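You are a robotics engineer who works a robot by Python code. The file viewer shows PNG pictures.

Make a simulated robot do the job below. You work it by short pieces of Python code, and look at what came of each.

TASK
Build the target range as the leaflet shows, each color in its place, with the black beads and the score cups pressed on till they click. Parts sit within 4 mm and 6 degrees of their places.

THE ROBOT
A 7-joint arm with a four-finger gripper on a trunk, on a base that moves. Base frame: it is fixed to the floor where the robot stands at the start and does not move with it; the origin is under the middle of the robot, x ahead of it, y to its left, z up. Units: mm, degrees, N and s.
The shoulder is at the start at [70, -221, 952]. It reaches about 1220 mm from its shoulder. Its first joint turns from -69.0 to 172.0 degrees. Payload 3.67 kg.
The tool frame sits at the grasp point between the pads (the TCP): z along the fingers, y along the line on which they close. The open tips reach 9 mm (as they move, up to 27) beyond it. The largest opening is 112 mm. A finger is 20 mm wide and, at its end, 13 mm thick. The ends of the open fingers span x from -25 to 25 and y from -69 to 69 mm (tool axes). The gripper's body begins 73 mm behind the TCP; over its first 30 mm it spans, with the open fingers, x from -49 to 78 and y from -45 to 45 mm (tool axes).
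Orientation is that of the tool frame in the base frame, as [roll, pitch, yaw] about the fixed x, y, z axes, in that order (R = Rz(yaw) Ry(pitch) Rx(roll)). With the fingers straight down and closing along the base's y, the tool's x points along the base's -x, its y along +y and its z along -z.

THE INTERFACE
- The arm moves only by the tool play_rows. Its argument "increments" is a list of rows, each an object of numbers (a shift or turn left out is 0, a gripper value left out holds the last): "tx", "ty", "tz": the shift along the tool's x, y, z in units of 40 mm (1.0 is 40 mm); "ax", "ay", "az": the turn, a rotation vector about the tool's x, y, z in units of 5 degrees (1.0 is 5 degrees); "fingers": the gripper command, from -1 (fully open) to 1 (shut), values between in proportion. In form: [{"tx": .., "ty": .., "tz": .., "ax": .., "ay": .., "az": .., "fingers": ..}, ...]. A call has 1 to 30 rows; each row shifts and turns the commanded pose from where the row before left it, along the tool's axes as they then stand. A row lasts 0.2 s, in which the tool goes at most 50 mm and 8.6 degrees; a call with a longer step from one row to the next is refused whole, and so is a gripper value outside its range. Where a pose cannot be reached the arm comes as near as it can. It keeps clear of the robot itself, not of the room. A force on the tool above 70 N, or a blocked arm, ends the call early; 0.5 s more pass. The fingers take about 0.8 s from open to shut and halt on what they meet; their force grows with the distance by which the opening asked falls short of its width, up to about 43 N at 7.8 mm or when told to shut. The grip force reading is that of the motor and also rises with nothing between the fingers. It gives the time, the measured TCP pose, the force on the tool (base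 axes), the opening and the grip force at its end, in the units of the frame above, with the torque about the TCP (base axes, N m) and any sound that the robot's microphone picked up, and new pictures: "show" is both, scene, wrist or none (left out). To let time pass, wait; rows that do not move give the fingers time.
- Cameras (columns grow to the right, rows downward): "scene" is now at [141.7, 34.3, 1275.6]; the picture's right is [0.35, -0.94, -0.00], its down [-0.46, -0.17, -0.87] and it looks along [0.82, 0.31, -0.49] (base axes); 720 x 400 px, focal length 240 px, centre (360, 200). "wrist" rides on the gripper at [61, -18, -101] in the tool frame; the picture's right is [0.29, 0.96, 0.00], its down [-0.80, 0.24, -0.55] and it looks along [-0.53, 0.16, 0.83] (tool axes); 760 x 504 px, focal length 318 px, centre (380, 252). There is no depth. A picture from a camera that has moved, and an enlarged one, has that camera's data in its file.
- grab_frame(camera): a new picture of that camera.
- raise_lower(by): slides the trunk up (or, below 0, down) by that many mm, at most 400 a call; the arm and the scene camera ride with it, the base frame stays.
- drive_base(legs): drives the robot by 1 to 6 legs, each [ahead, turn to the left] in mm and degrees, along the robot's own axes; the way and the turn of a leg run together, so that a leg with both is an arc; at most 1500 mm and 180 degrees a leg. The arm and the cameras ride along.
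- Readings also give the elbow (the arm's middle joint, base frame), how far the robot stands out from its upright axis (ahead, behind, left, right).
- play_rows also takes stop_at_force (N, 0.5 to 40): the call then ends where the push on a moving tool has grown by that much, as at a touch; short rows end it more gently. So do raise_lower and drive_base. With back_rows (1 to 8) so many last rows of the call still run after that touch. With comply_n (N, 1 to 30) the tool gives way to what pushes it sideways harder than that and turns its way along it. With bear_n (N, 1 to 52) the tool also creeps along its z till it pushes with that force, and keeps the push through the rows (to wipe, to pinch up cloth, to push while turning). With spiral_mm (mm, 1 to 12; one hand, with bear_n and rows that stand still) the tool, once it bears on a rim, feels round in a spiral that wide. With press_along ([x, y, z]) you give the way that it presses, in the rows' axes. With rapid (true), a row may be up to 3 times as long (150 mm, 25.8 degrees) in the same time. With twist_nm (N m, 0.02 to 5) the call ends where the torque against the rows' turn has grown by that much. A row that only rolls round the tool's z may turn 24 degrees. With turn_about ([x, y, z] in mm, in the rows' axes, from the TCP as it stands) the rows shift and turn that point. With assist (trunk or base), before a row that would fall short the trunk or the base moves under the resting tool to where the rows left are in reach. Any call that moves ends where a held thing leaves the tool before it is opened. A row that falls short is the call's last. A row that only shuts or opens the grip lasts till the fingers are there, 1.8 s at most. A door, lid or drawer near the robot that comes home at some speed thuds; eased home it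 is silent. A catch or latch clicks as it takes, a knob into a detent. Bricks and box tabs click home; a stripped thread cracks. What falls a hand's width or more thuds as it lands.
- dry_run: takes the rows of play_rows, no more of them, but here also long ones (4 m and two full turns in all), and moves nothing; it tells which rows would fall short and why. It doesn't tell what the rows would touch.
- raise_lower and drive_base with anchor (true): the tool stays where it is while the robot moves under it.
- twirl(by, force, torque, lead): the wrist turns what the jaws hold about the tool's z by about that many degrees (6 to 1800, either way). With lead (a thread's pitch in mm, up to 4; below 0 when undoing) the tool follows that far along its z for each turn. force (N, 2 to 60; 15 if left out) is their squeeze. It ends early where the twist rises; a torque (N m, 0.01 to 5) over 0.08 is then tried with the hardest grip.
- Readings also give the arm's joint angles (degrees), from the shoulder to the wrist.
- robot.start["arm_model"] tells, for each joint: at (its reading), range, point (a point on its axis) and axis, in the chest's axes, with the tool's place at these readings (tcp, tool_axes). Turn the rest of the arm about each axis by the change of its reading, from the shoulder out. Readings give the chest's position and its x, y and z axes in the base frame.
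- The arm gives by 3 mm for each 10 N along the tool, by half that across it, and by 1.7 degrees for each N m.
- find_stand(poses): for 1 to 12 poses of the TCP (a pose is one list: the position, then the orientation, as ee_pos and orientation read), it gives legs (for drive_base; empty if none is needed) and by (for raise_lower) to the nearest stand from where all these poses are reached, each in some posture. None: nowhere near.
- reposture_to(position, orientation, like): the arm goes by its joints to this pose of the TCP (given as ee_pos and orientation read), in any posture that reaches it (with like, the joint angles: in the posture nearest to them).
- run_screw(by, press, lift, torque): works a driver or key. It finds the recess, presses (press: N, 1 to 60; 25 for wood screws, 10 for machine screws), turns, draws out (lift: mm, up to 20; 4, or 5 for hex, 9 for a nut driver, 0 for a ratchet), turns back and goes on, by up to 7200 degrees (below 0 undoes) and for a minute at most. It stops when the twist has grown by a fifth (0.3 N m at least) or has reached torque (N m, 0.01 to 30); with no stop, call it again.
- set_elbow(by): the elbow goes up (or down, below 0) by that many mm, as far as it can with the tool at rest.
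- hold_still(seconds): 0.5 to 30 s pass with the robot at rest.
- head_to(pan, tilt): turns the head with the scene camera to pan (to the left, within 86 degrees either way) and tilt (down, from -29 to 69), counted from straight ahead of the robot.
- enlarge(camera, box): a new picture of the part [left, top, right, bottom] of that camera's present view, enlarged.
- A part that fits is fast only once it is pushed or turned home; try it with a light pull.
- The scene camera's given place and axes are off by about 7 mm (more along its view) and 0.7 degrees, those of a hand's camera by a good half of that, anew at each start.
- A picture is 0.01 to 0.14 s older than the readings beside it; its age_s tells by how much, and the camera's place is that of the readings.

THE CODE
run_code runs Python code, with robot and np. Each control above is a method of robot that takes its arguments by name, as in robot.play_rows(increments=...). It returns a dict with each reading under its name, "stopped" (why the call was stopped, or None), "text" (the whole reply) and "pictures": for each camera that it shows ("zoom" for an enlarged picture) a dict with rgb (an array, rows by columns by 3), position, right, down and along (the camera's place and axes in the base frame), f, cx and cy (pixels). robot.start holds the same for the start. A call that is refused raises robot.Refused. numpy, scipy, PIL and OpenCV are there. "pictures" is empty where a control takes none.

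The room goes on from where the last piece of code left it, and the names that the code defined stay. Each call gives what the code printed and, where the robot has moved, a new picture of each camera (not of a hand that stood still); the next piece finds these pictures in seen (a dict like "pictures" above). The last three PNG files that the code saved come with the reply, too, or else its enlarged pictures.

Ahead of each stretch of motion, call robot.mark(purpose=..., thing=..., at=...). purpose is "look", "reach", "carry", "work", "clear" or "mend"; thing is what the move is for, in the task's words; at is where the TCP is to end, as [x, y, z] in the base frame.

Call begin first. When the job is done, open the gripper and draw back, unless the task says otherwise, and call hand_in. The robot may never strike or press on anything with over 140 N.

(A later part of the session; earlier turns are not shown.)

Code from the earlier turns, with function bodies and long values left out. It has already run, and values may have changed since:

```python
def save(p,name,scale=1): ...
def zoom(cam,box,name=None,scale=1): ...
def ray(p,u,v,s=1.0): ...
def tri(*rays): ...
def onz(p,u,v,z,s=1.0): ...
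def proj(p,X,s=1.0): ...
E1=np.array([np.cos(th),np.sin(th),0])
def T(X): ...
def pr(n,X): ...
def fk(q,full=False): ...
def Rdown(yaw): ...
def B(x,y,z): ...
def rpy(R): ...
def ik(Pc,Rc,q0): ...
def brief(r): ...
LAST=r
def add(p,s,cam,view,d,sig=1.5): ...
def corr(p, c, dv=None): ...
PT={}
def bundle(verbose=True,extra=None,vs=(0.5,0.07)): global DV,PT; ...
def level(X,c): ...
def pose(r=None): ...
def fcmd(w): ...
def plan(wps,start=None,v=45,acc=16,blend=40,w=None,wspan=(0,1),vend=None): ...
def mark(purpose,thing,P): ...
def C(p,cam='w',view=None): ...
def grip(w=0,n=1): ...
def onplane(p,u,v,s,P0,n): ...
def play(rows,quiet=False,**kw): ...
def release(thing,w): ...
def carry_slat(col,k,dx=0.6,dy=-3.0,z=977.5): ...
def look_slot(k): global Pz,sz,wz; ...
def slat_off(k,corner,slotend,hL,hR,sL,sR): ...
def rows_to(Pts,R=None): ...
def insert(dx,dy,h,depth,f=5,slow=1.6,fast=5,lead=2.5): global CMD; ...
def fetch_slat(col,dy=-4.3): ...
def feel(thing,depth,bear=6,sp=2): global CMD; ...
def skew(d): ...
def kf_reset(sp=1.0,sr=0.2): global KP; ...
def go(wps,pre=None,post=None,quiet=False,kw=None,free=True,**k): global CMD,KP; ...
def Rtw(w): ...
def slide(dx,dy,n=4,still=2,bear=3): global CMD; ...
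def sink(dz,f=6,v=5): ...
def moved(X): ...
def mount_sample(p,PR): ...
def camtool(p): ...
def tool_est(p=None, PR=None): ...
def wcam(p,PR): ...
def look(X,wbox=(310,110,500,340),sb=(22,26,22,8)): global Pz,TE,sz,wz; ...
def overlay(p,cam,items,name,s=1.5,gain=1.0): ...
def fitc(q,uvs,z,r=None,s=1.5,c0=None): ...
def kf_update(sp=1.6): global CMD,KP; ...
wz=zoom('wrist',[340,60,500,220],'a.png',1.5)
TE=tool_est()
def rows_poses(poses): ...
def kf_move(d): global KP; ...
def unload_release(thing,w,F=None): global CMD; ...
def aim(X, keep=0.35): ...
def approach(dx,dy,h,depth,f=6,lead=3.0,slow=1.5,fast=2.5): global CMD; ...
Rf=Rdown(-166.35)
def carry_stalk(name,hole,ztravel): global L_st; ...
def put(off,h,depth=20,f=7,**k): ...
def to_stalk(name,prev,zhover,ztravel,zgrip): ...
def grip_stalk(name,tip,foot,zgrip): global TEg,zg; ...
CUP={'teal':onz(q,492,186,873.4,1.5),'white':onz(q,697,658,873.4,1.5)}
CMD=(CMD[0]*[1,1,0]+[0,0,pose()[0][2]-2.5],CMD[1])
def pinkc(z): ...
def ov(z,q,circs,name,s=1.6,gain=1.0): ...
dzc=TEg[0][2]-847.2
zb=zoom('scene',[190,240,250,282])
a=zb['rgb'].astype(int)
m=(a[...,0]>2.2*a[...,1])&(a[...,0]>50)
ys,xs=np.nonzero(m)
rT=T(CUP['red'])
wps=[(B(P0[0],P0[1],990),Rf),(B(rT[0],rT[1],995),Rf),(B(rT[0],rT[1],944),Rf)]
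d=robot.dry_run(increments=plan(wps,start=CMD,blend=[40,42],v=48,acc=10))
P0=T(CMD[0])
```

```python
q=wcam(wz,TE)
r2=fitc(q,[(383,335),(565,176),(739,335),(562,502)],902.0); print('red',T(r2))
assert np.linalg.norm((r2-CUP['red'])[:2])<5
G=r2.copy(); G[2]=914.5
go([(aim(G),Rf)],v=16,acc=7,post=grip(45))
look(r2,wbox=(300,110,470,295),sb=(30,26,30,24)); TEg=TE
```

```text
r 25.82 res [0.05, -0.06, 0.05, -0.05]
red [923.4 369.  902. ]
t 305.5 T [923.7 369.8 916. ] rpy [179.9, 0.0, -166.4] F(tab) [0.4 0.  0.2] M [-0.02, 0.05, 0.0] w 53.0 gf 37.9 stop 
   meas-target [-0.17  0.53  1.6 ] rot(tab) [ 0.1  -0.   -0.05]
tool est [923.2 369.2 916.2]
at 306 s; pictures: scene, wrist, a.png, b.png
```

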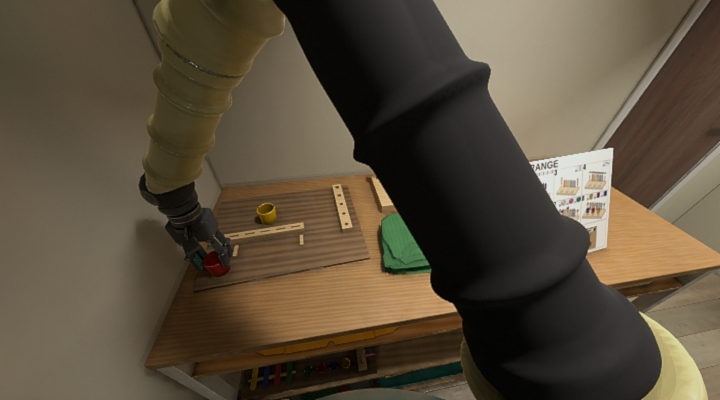

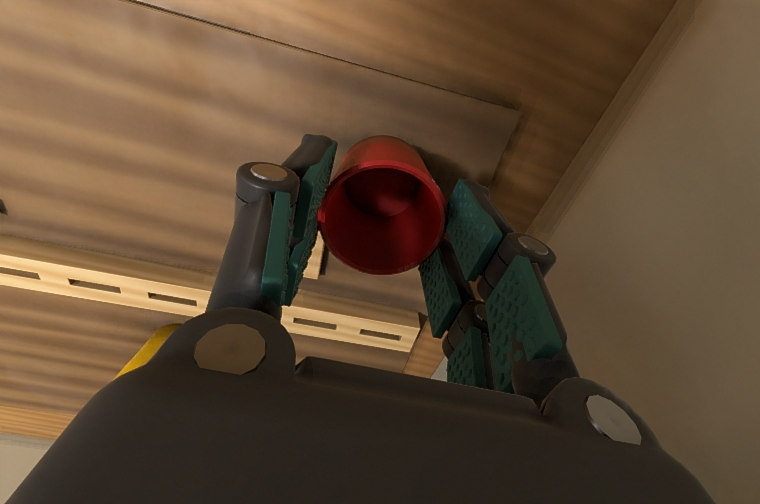

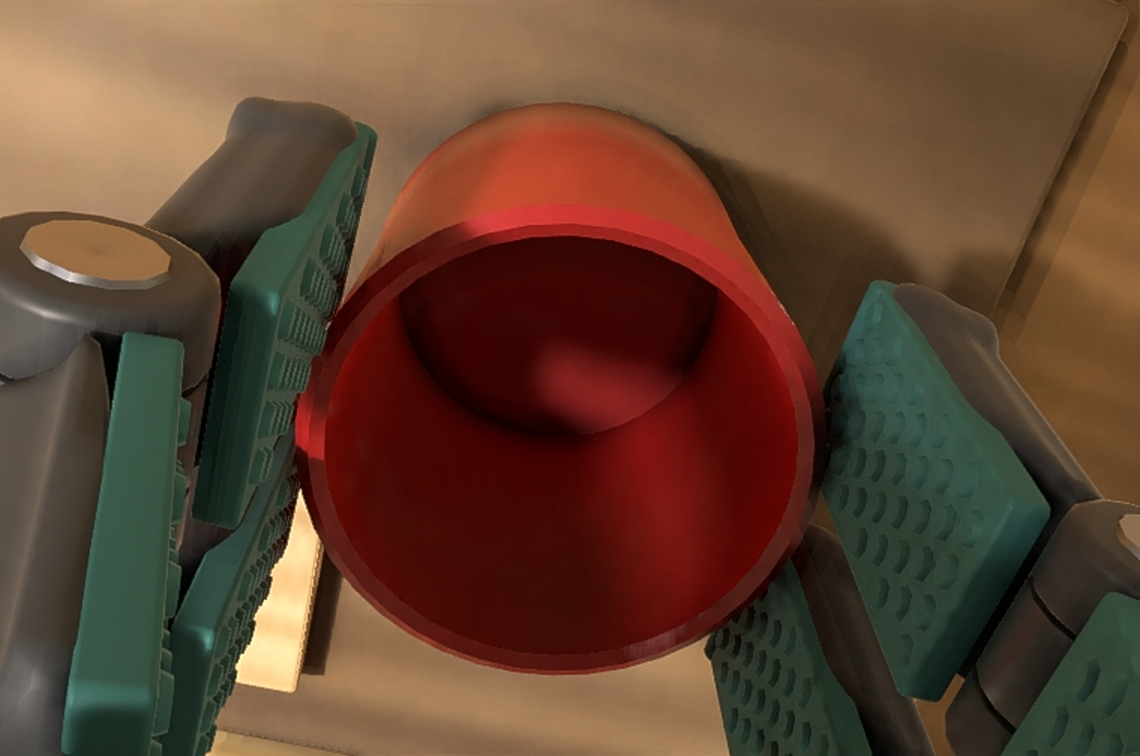

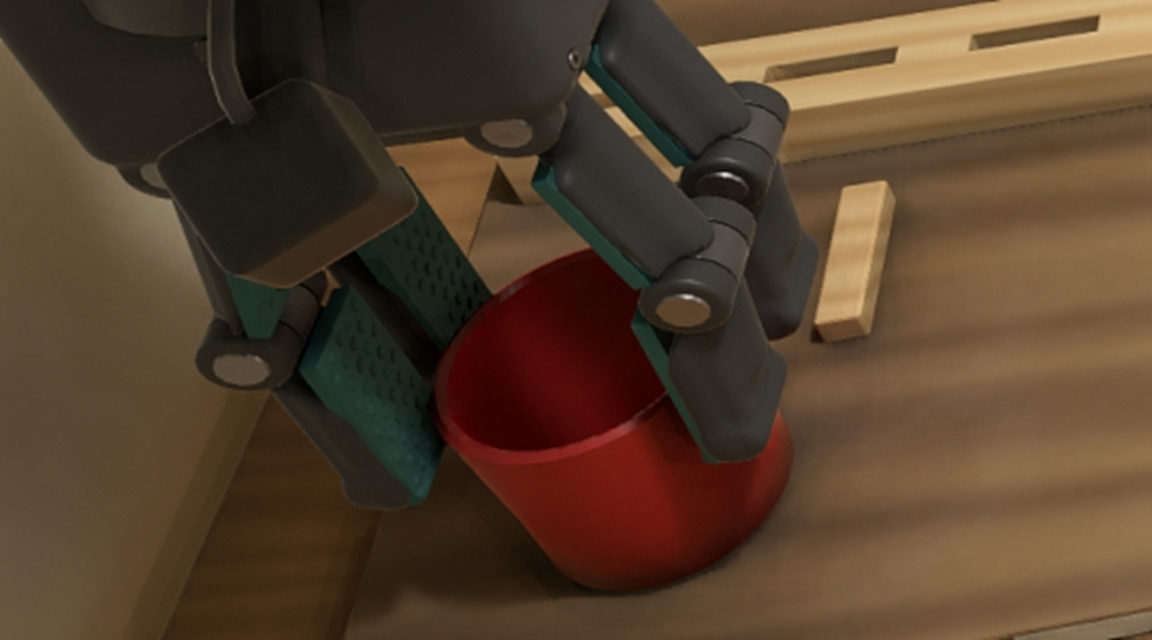

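```python
dzc=TEg[0][2]-847.2; print(dzc)
H2=T(PT['c2'])+np.array([0,0.6,0]); P0=T(CMD[0])
mark('carry','red cup',B(H2[0],H2[1],853.3+dzc))
go([(B(P0[0],P0[1],1000),Rf),(B(H2[0],H2[1],1008),Rf),(B(H2[0],H2[1],873.3+dzc+16),Rf)],blend=[50,36],v=46,acc=10)
look(B(H2[0],H2[1],890),wbox=(300,110,470,295),sb=(22,22,22,14))
```

```text
68.96218644327848
t 310.5 T [1116.1 -304.9  956.3] rpy [179.8, 0.0, -166.4] F(tab) [-0.9  0.4 -0.4] M [0.0, 0.01, -0.01] w 53.0 gf 38.0 stop 
   meas-target [-0.58  0.34 -1.96] rot(tab) [ 0.2  -0.   -0.05]
tool est [1115.9 -306.   956.5]
at 310 s; pictures: scene, wrist, a.png, b.png
```

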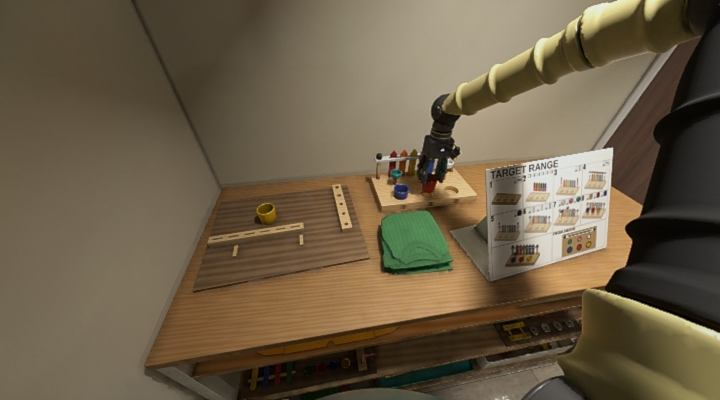

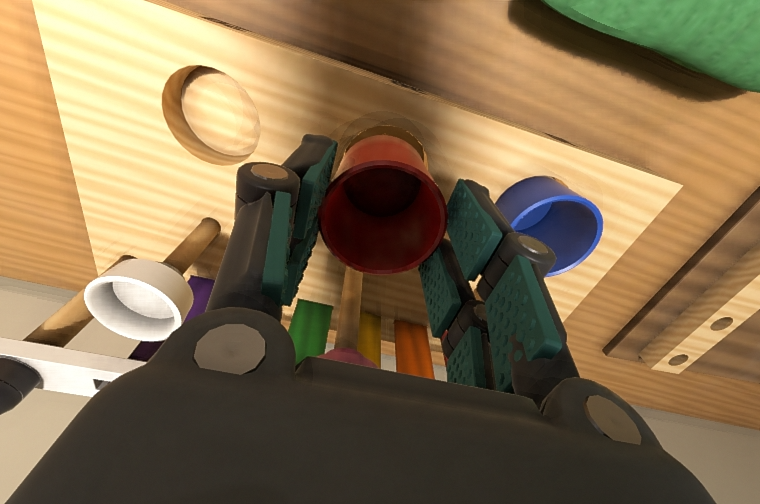

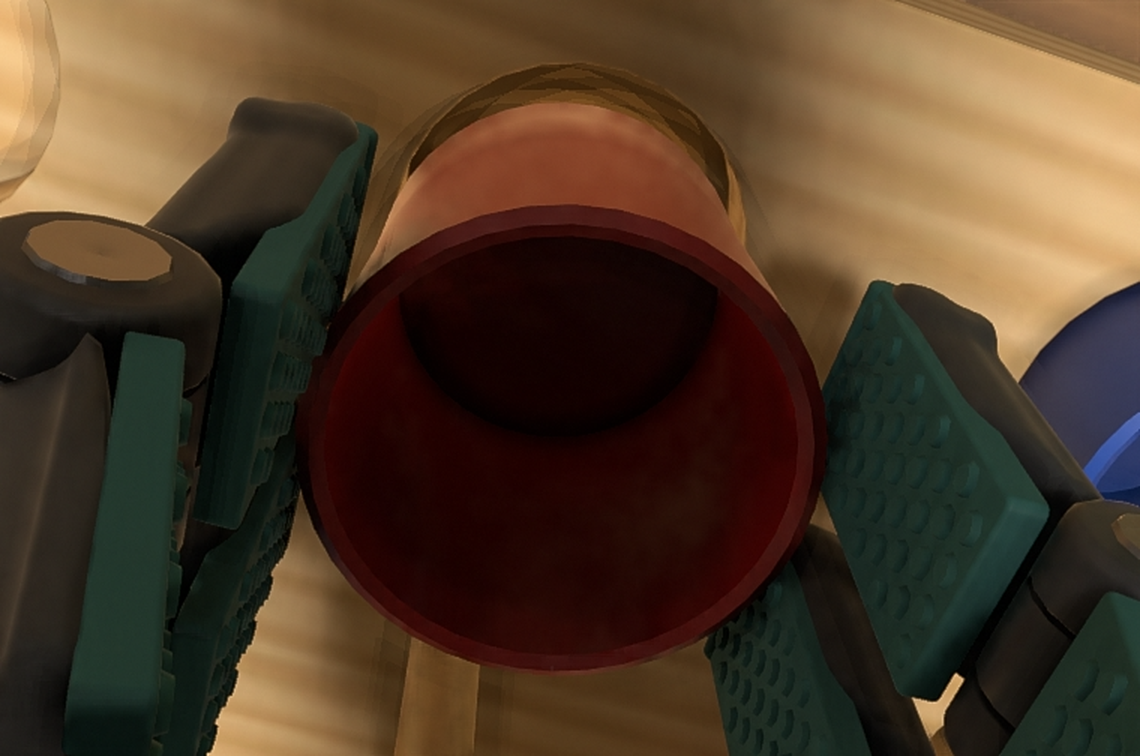

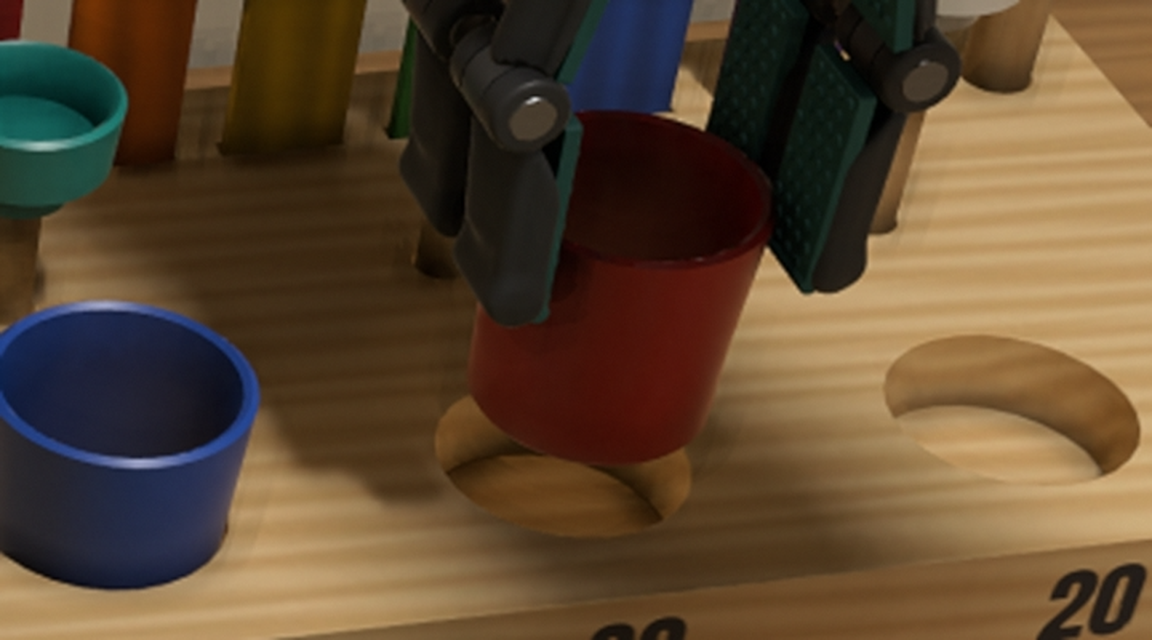

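```python
q=wcam(wz,TE); zb_=TE[0][2]-dzc
hw=fitc(q,[(575,62),(480,85),(432,122),(408,170),(655,84),(705,125),(735,180),(745,230)],873.3); print('hole w',T(hw))
cw=fitc(q,[(565,102),(480,123),(420,166),(640,121),(700,166)],zb_+0.8,r=24.6,c0=hw); print('foot w',T(cw))
rw=fitc(q,[(308,440),(565,224),(813,440),(560,667)],zb_+54.3); print('rim w',T(rw))
ctr=(cw-B(1.1,0.4,0))*0.5+rw*0.5; off=T(ctr-hw)[:2]; print('off',off)
assert np.linalg.norm(off)<4
d=put(off,zb_-873.3,depth=20,f=6,fast=4)
sz=zoom('scene',[400,162,456,205],'b.png',1.6)
```

```text
r 25.91 res [-0.03, 0.07, 0.35, -0.32, -0.08, -0.05, -0.1, 0.16]
hole w [1115.9 -304.3  873.3]
   res [0.07, -0.22, 0.19, -0.07, 0.1]
foot w [1116.6 -305.4  888.3]
   r 26.05 res [0.07, -0.08, 0.07, -0.06]
rim w [1115.9 -305.9  941.8]
off [-0.2 -1.6]
cmd shift [-0.2  1.1]
t 313.6 T [1116.  -305.3  920.7] rpy [179.6, 0.2, -166.4] F(tab) [1.7 1.7 0.1] M [0.09, -0.07, 0.01] w 53.0 gf 37.6 stop stopped in row 12: the force on the tool changed by as much as was asked; the commanded pose now lies on the row's line, as far along as the tool got
depth 21.6
at 314 s; pictures: scene, wrist, b.png
```

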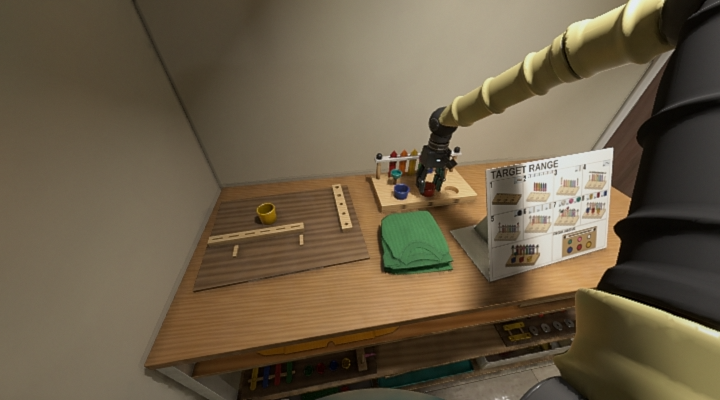

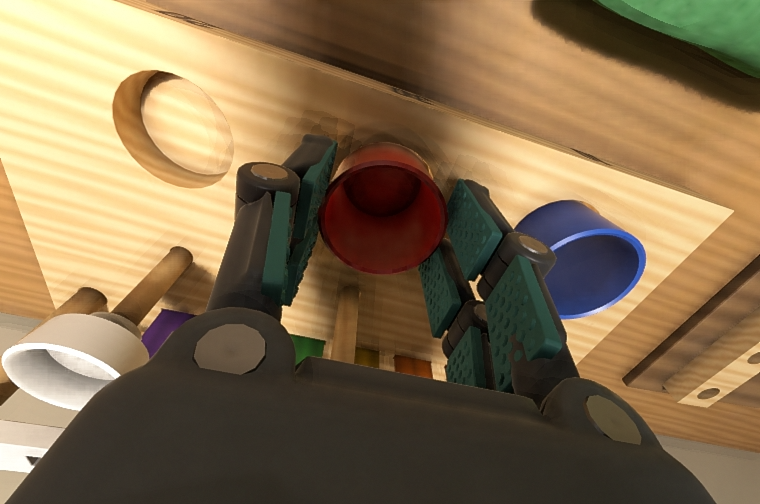

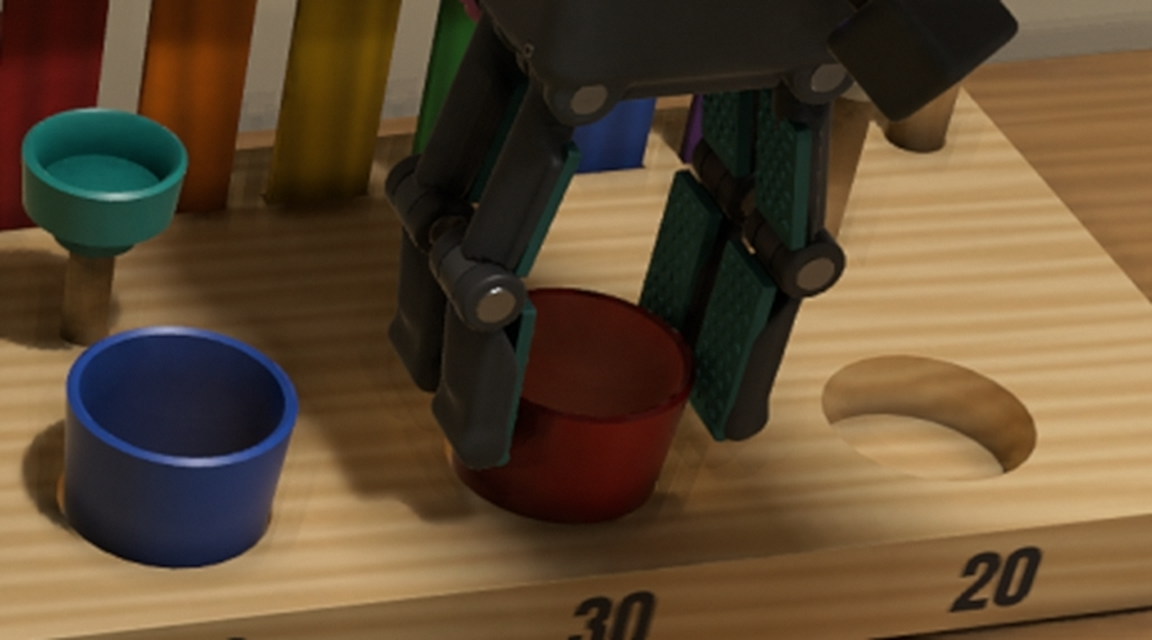

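```python
za=zoom('scene',[248,178,326,228]); a=za['rgb'].astype(float); m=(a[...,0]>4*a[...,2])&(a[...,1]>0.62*a[...,0])&(a[...,0]>60); ys,xs=np.nonzero(m); bx=np.percentile(xs,[0.1,99.9])*1.6; by=np.percentile(ys,[0.1,99.9])*1.6; print('yellow box',bx,by)
assert abs(bx[0]-190)<25 and abs(by[0]-322)<25
unload_release('red cup',71)
yT=T(CUP['yellow']); P0=T(CMD[0])
mark('reach','yellow cup',B(yT[0],yT[1],913))
go([(B(P0[0]-2,P0[1],995),Rf),(B(yT[0],yT[1],995),Rf),(B(yT[0],yT[1],943),Rf)],blend=[36,42],v=48,acc=10)
look(CUP['yellow'],wbox=(280,100,490,320),sb=(30,26,30,24))
```

```text
yellow box [188.8 440. ] [323.2 579.2]
t 315.2 T [1115.6 -304.4  920.9] rpy [-179.8, 0.0, -166.4] F(tab) [-0.4 -0.2  0.3] M [-0.03, -0.02, -0.01] w 70.8 gf 0.0 stop 
   mean force : [0.4, 0.41, -0.14]
t 320.1 T [1097.4  256.7  941.9] rpy [179.9, 0.1, -166.4] F(tab) [ 0.8 -0.3  0.3] M [0.03, -0.01, 0.01] w 70.8 gf 0.0 stop 
   meas-target [-0.44 -1.35 -1.1 ] rot(tab) [ 0.1  -0.1  -0.05]
tool est [1098.   256.3  942.6]
at 320 s; pictures: scene, wrist, a.png, b.png
```

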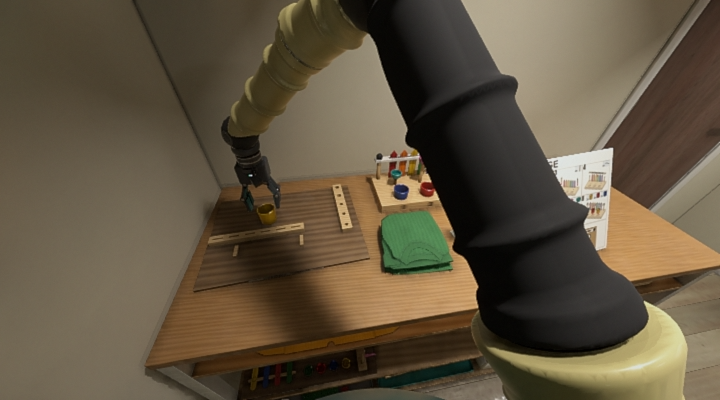

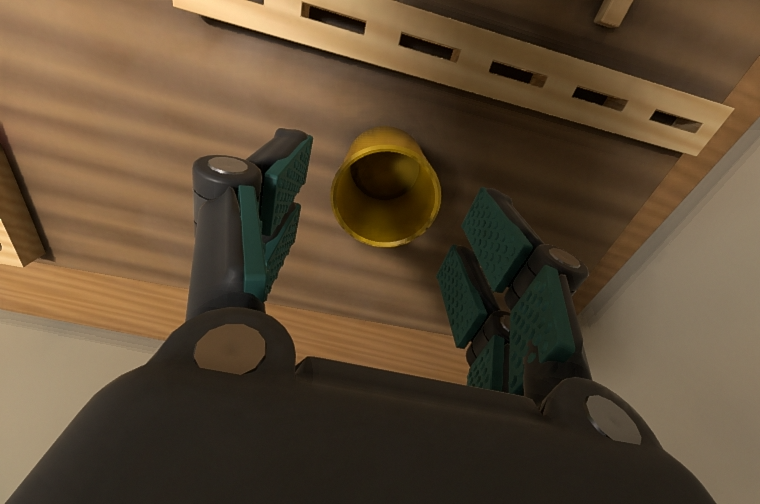

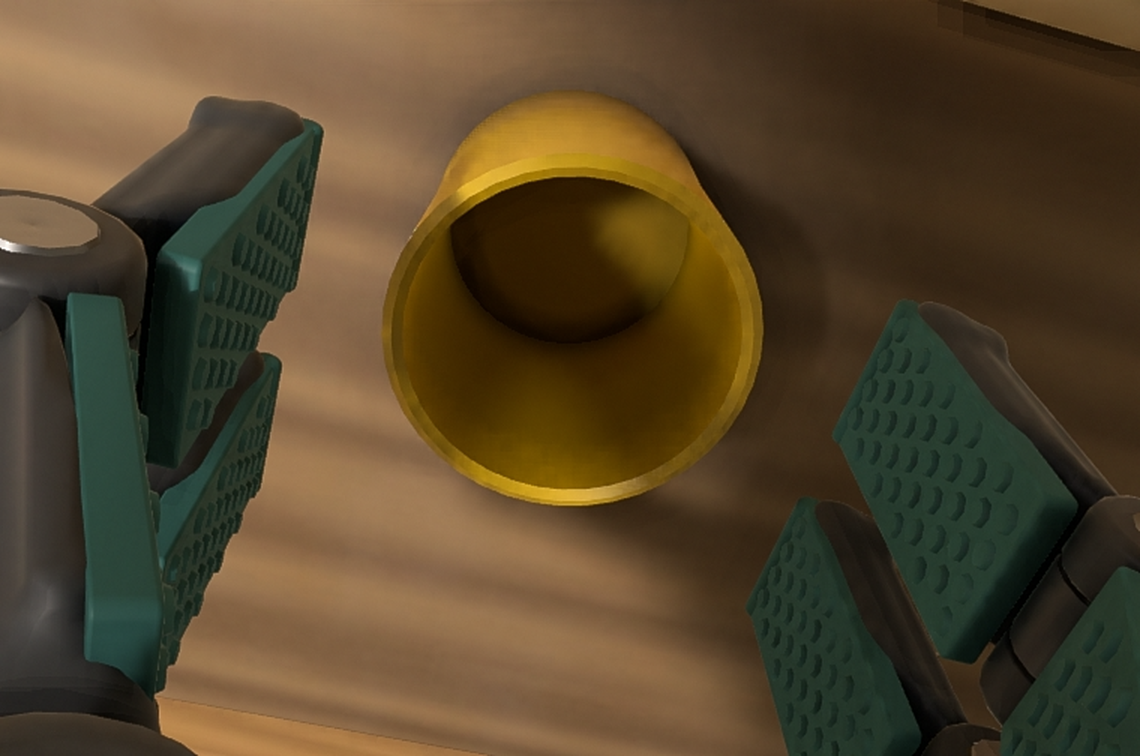

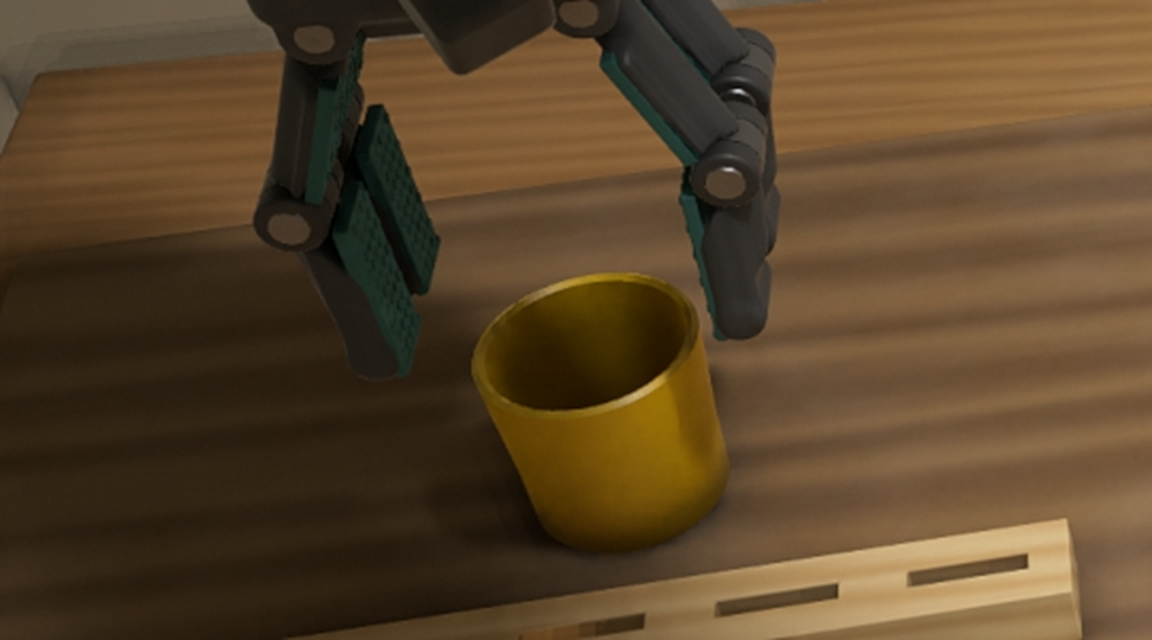

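```python
q=wcam(wz,TE)
y2=fitc(q,[(392,332),(575,167),(753,332),(572,501)],902.0); print('yellow',T(y2))
assert np.linalg.norm((y2-CUP['yellow'])[:2])<5
G=y2.copy(); G[2]=913
go([(aim(G),Rf)],v=16,acc=7,post=grip(45))
look(y2,wbox=(300,110,470,295),sb=(30,26,30,24)); TEg=TE
```

```text
r 25.96 res [-0.06, 0.06, -0.06, 0.05]
yellow [1098.9  258.3  902. ]
t 321.8 T [1098.5  258.4  913.7] rpy [179.9, 0.1, -166.4] F(tab) [ 0.6 -1.1  0.4] M [-0.01, -0.02, -0.01] w 53.2 gf 31.0 stop 
   meas-target [-0.39 -0.41  0.78] rot(tab) [ 0.1  -0.1  -0.05]
tool est [1098.6  257.6  913.4]
at 322 s; pictures: scene, wrist, a.png, b.png
```

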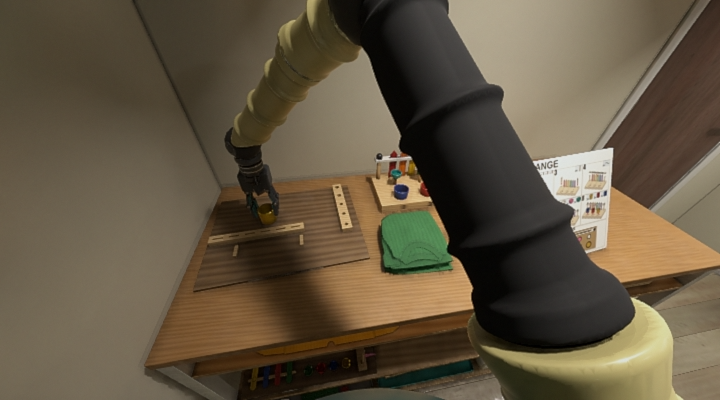

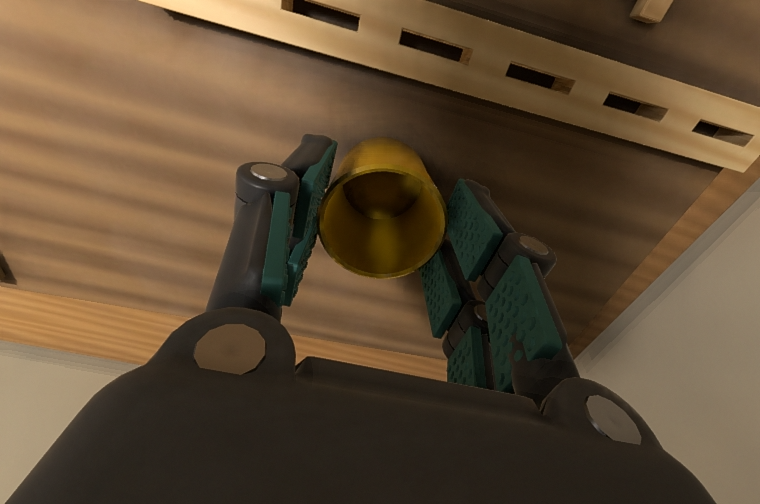

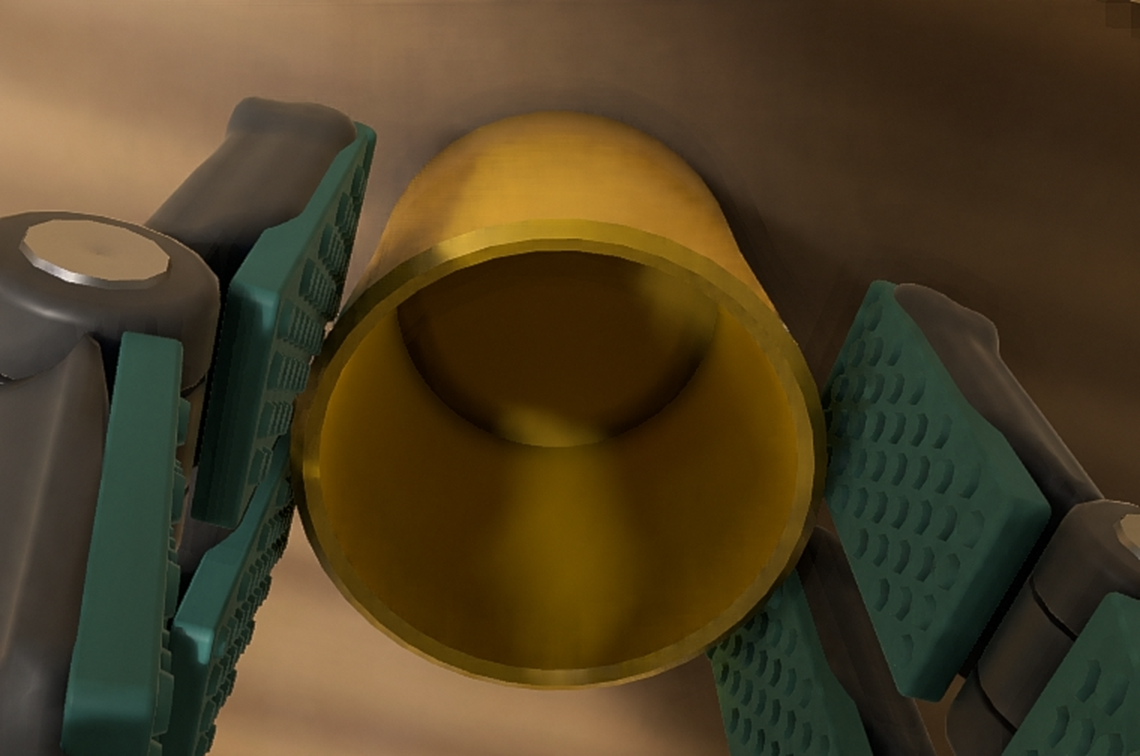

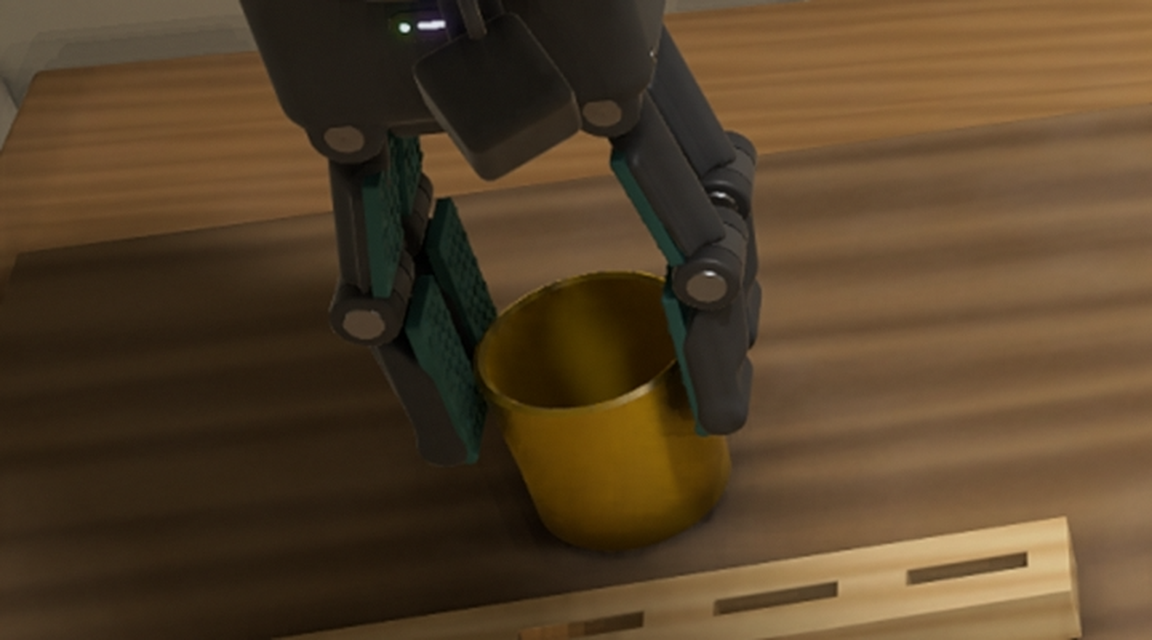

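```python
dzc=TEg[0][2]-847.2; print(dzc)
H3=T(PT['c3'])+np.array([-0.6,1.6,0]); P0=T(CMD[0])
mark('carry','yellow cup',B(H3[0],H3[1],853.3+dzc))
go([(B(P0[0],P0[1],1000),Rf),(B(H3[0],H3[1],1008),Rf),(B(H3[0],H3[1],873.3+dzc+16),Rf)],blend=[50,34],v=46,acc=10)
print('elbow',T(LAST['elbow']))
look(B(H3[0],H3[1],890),wbox=(300,110,470,295),sb=(22,22,22,14))
```

```text
66.24481597622639
t 327.1 T [1117.3 -406.2  959. ] rpy [179.9, 0.1, -166.4] F(tab) [-0.5 -0.4 -0.2] M [0.02, 0.01, 0.03] w 53.2 gf 42.4 stop 
   meas-target [ 1.95 -1.79  3.46] rot(tab) [ 0.1  -0.1  -0.05]
elbow [ 701.4 -462.  1422.1]
tool est [1115.3 -406.6  958.4]
at 327 s; pictures: scene, wrist, a.png, b.png
```

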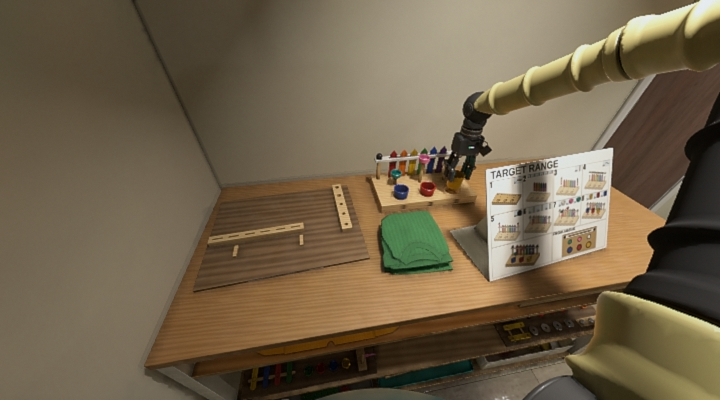

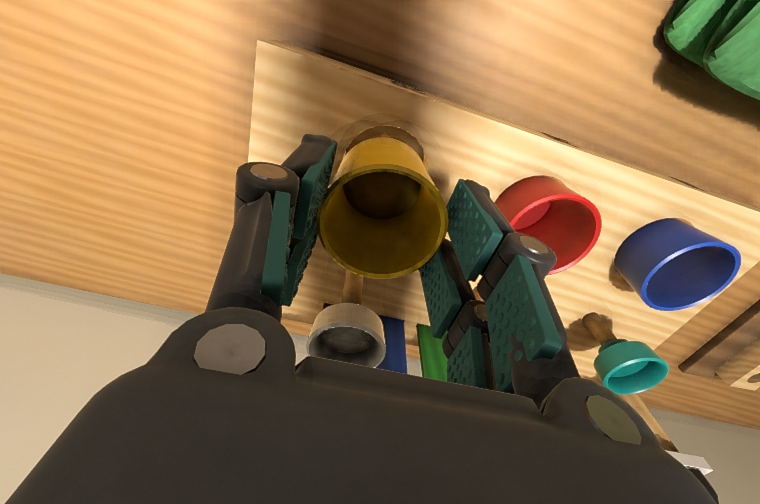

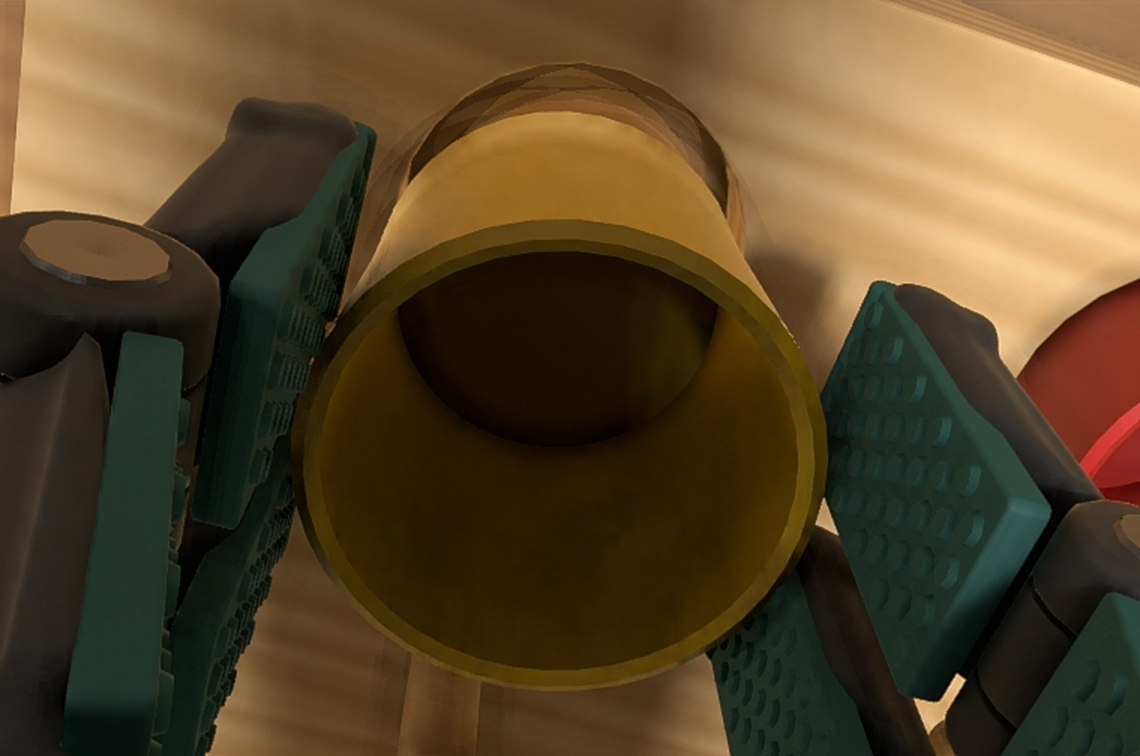

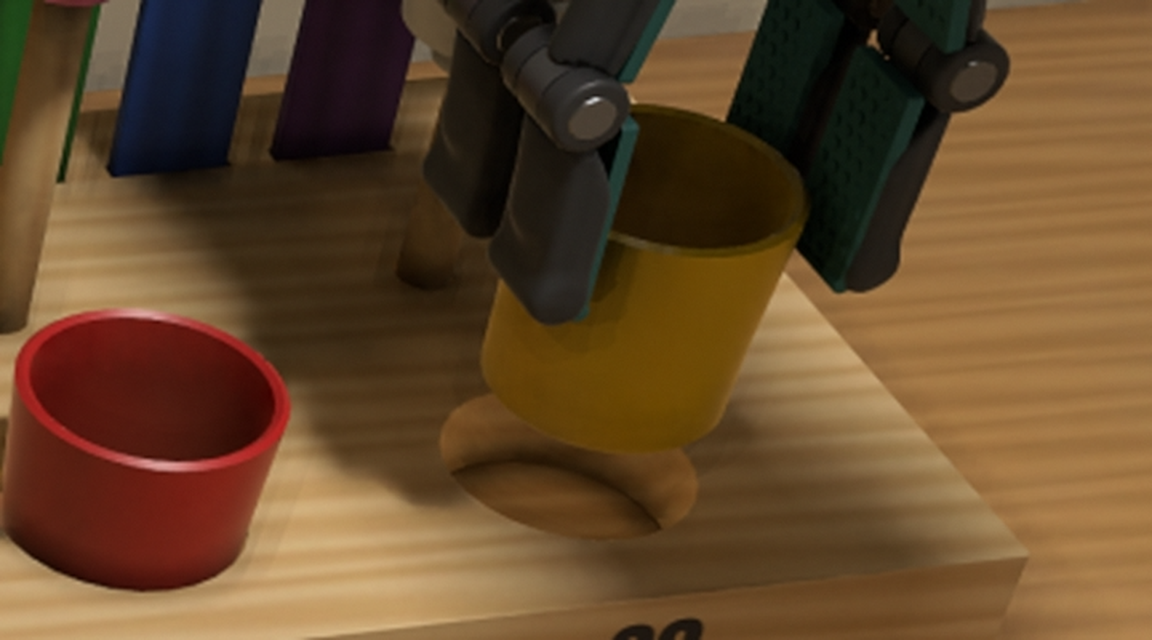

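```python
q=wcam(wz,TE); zb_=TE[0][2]-dzc
hw=fitc(q,[(572,62),(482,86),(436,122),(408,170),(652,84),(700,122),(732,178),(743,230)],873.3); print('hole w',T(hw))
cw=fitc(q,[(565,111),(480,133),(420,175),(640,131),(700,178)],zb_+0.8,r=24.6,c0=hw); print('foot w',T(cw))
rw=fitc(q,[(304,462),(565,239),(815,462),(560,685)],zb_+54.3); print('rim w',T(rw))
ctr=(cw-B(1.1,0.4,0))*0.5+rw*0.5; off=T(ctr-hw)[:2]; print('off',off)
assert np.linalg.norm(off)<4
d=put(off,zb_-873.3,depth=21,f=6,fast=4)
sz=zoom('scene',[420,160,480,205],'b.png',1.6)
```

```text
r 25.9 res [0.13, -0.02, 0.12, -0.13, -0.06, -0.07, -0.14, 0.17]
hole w [1116.  -404.8  873.3]
   res [0.24, -0.27, 0.09, -0.01, -0.07]
foot w [1116.8 -406.1  893. ]
   r 26.02 res [0.02, -0.02, 0.02, -0.02]
rim w [1115.9 -406.6  946.5]
off [-0.2 -1.7]
cmd shift [-0.2  0.4]
t 330.4 T [1114.9 -404.1  918.2] rpy [179.9, 0.2, -166.4] F(tab) [ 0.3 -1.1 -0.1] M [0.02, 0.0, -0.01] w 53.2 gf 42.2 stop stopped in row 14: the force on the tool changed by as much as was asked; the commanded pose now lies on the row's line, as far along as the tool got
depth 21.3
at 330 s; pictures: scene, wrist, b.png
```

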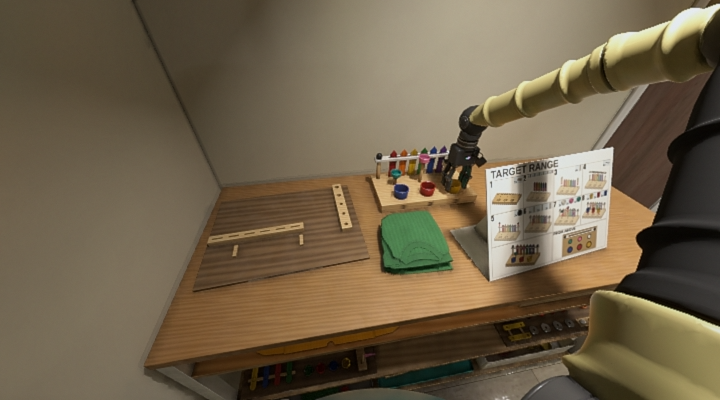

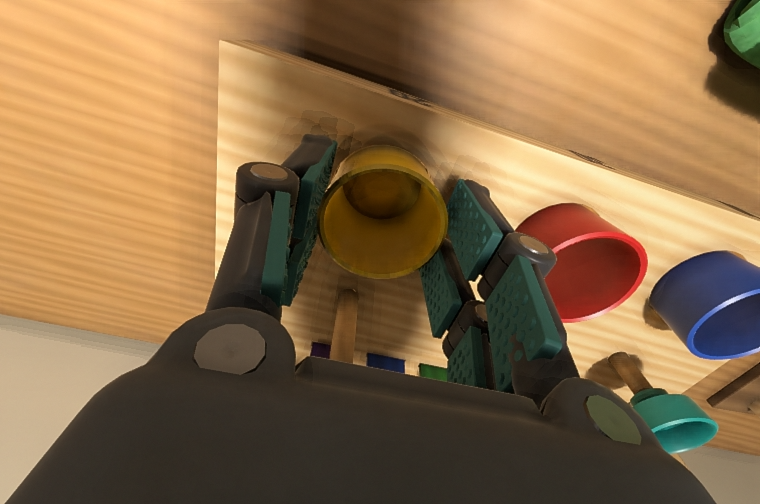

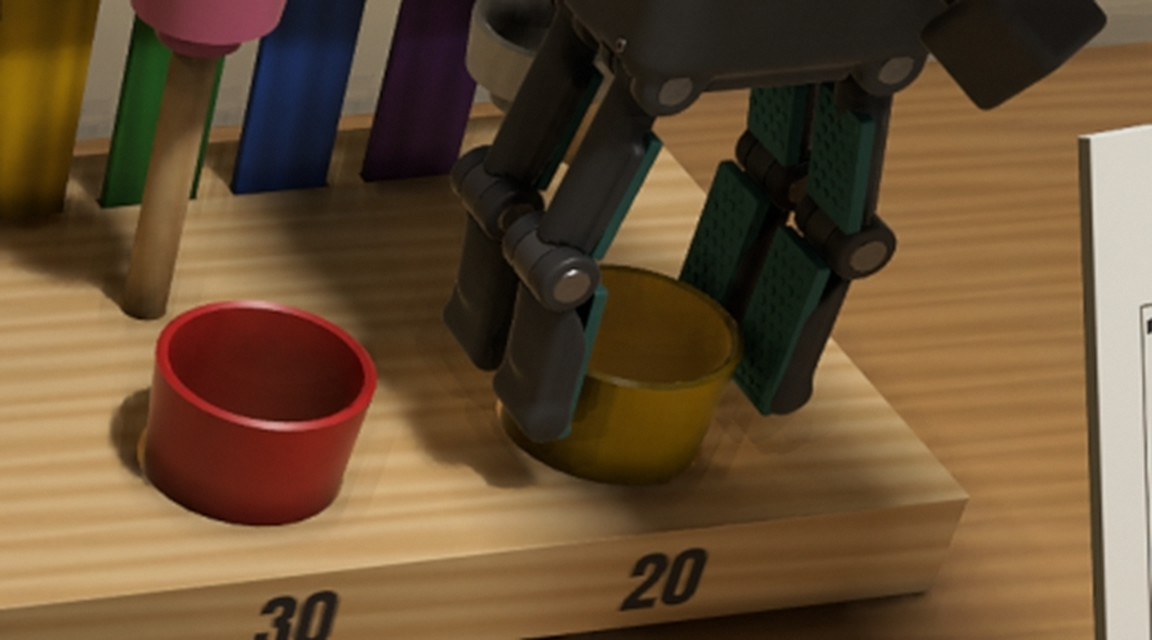

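```python
unload_release('yellow cup',71)
P0=T(CMD[0]); End=B(1085,-395,1120)
mark('clear','yellow cup',End)
go([(B(P0[0],P0[1],985),Rf),(End,Rf)],blend=[25],v=44,acc=10,w=(71,110),wspan=(0.4,0.9))
sz=zoom('scene',[364,140,482,214],'a.png',2.0)
```

```text
t 331.2 T [1115.1 -403.9  918.4] rpy [179.9, 0.1, -166.4] F(tab) [0.3 0.7 0.2] M [0.01, -0.01, 0.04] w 70.8 gf 0.0 stop 
   mean force : [-0.06, 0.16, -0.11]
t 333.5 T [1083.2 -395.7 1120.8] rpy [179.9, 0.0, -166.5] F(tab) [ 0.2 -0.  -1.1] M [-0.01, 0.0, -0.02] w 108.6 gf 0.0 stop 
   meas-target [-1.76 -0.72  0.8 ] rot(tab) [ 0.1  -0.   -0.15]
at 333 s; pictures: scene, wrist, a.png
```

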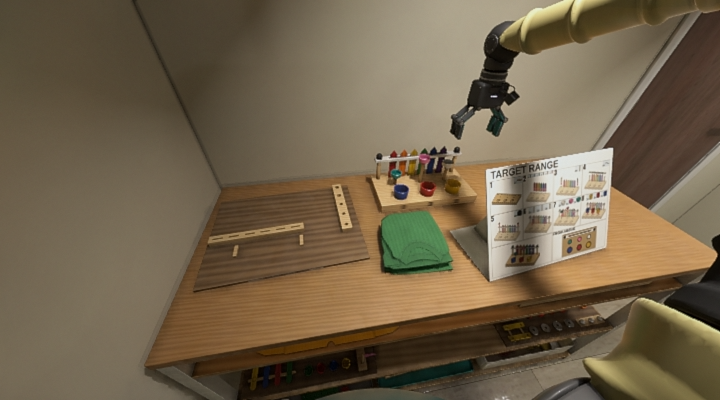

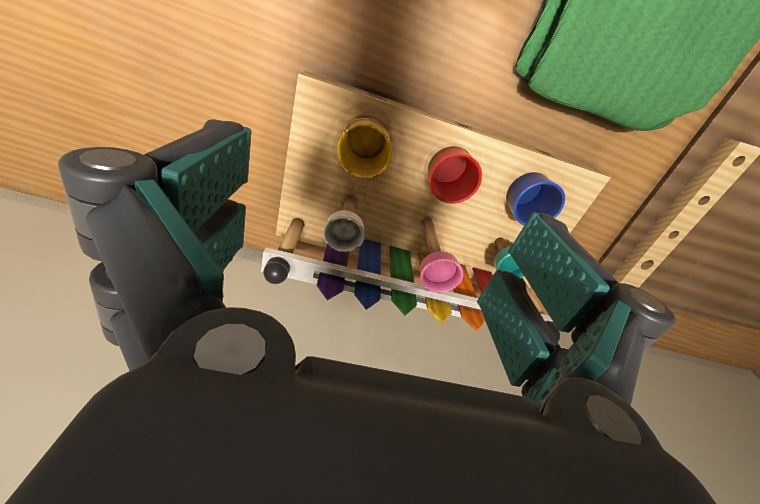

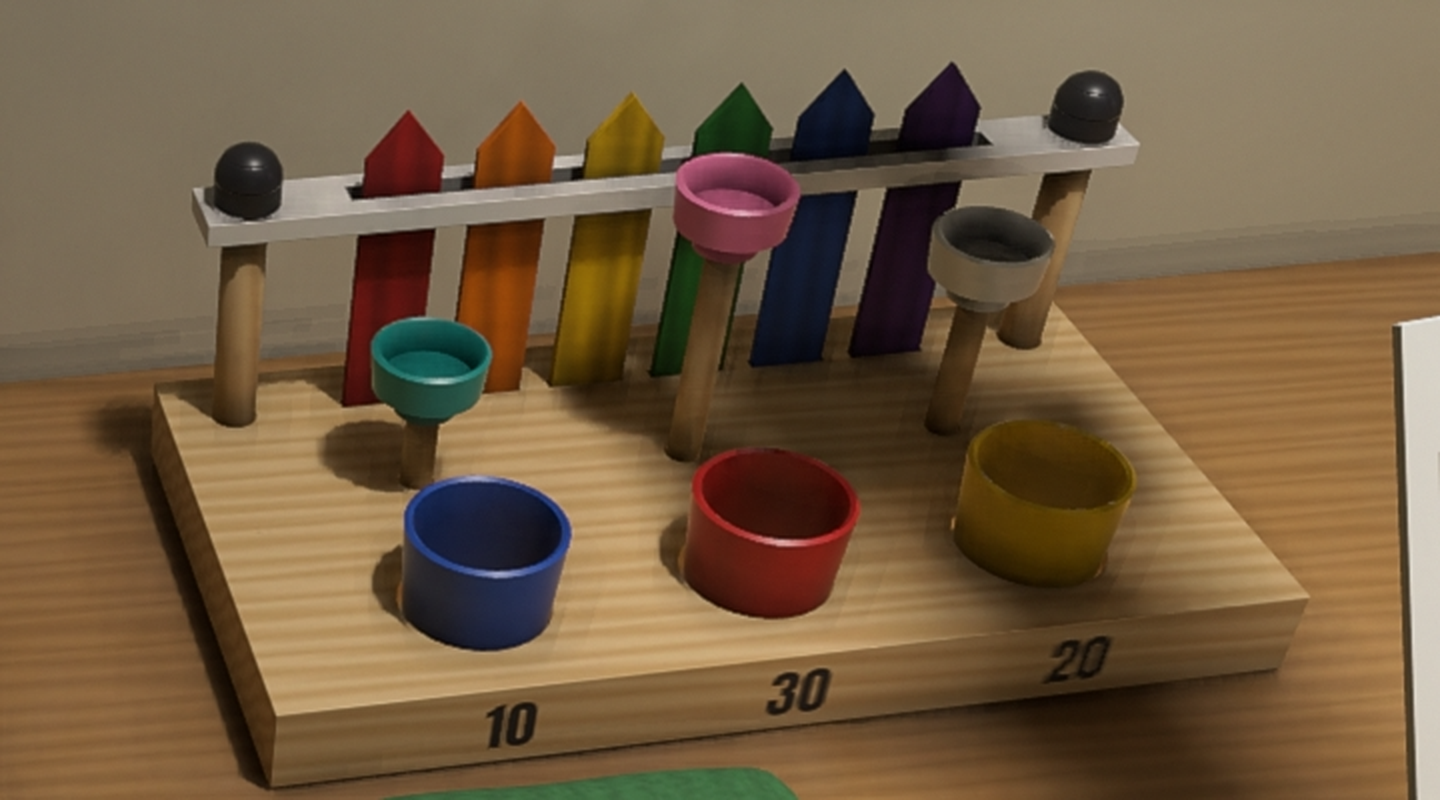

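```python
szA=sz; qs=C(szA,'s')
Pz=pose(); wz=zoom('wrist',(250,120,580,340),'b.png',1.9); mount_sample(wz,Pz); TE=tool_est(); qw=wcam(wz,TE)
circ=[]
for k,zr in (('st1',929.3),('st2',984.3),('st3',954.3)): X=PT[k]+B(-0.7,0.8,0); X[2]=zr; circ.append((X,20,'white'))
for k in ('c1','c2','c3'): X=PT[k]+B(0,1.0,0); X[2]=907.3; circ.append((X,27,'white'))
for k in ('s1','s2','s3','s4','s5','s6'): X=PT[k]+B(-0.5,1,0); X[2]=994.3; circ.append((X,1,'white'))
for k in ('postL','postR'): X=PT[k]+B(-0.5,1,0); X[2]=963.3; circ.append((X,11,'white'))
ov(szA,qs,circ,'a.png',s=2.0); ov(wz,qw,circ,'b.png',s=1.9)
for k,uv in zip(('s1','s2','s3','s4','s5','s6'),[(408,109),(521,100),(631,92),(742,82),(845,68),(952,61)]):
    print(k,T(onplane(qs,*uv,2.0,PT[k],E1)),T(PT[k]))
```

```text
s1 [1238.8 -206.6  994. ] [1238.8 -206.7  873.3]
s2 [1238.2 -246.9  994. ] [1238.2 -247.   873.3]
s3 [1237.7 -286.6  993.6] [1237.7 -286.9  873.3]
s4 [1237.5 -327.2  993.8] [1237.5 -327.   873.3]
s5 [1237.3 -365.   995.9] [1237.3 -367.2  873.3]
s6 [1237.1 -405.2  995. ] [1237.1 -407.4  873.3]
at 333 s; pictures: a.png, b.png
```

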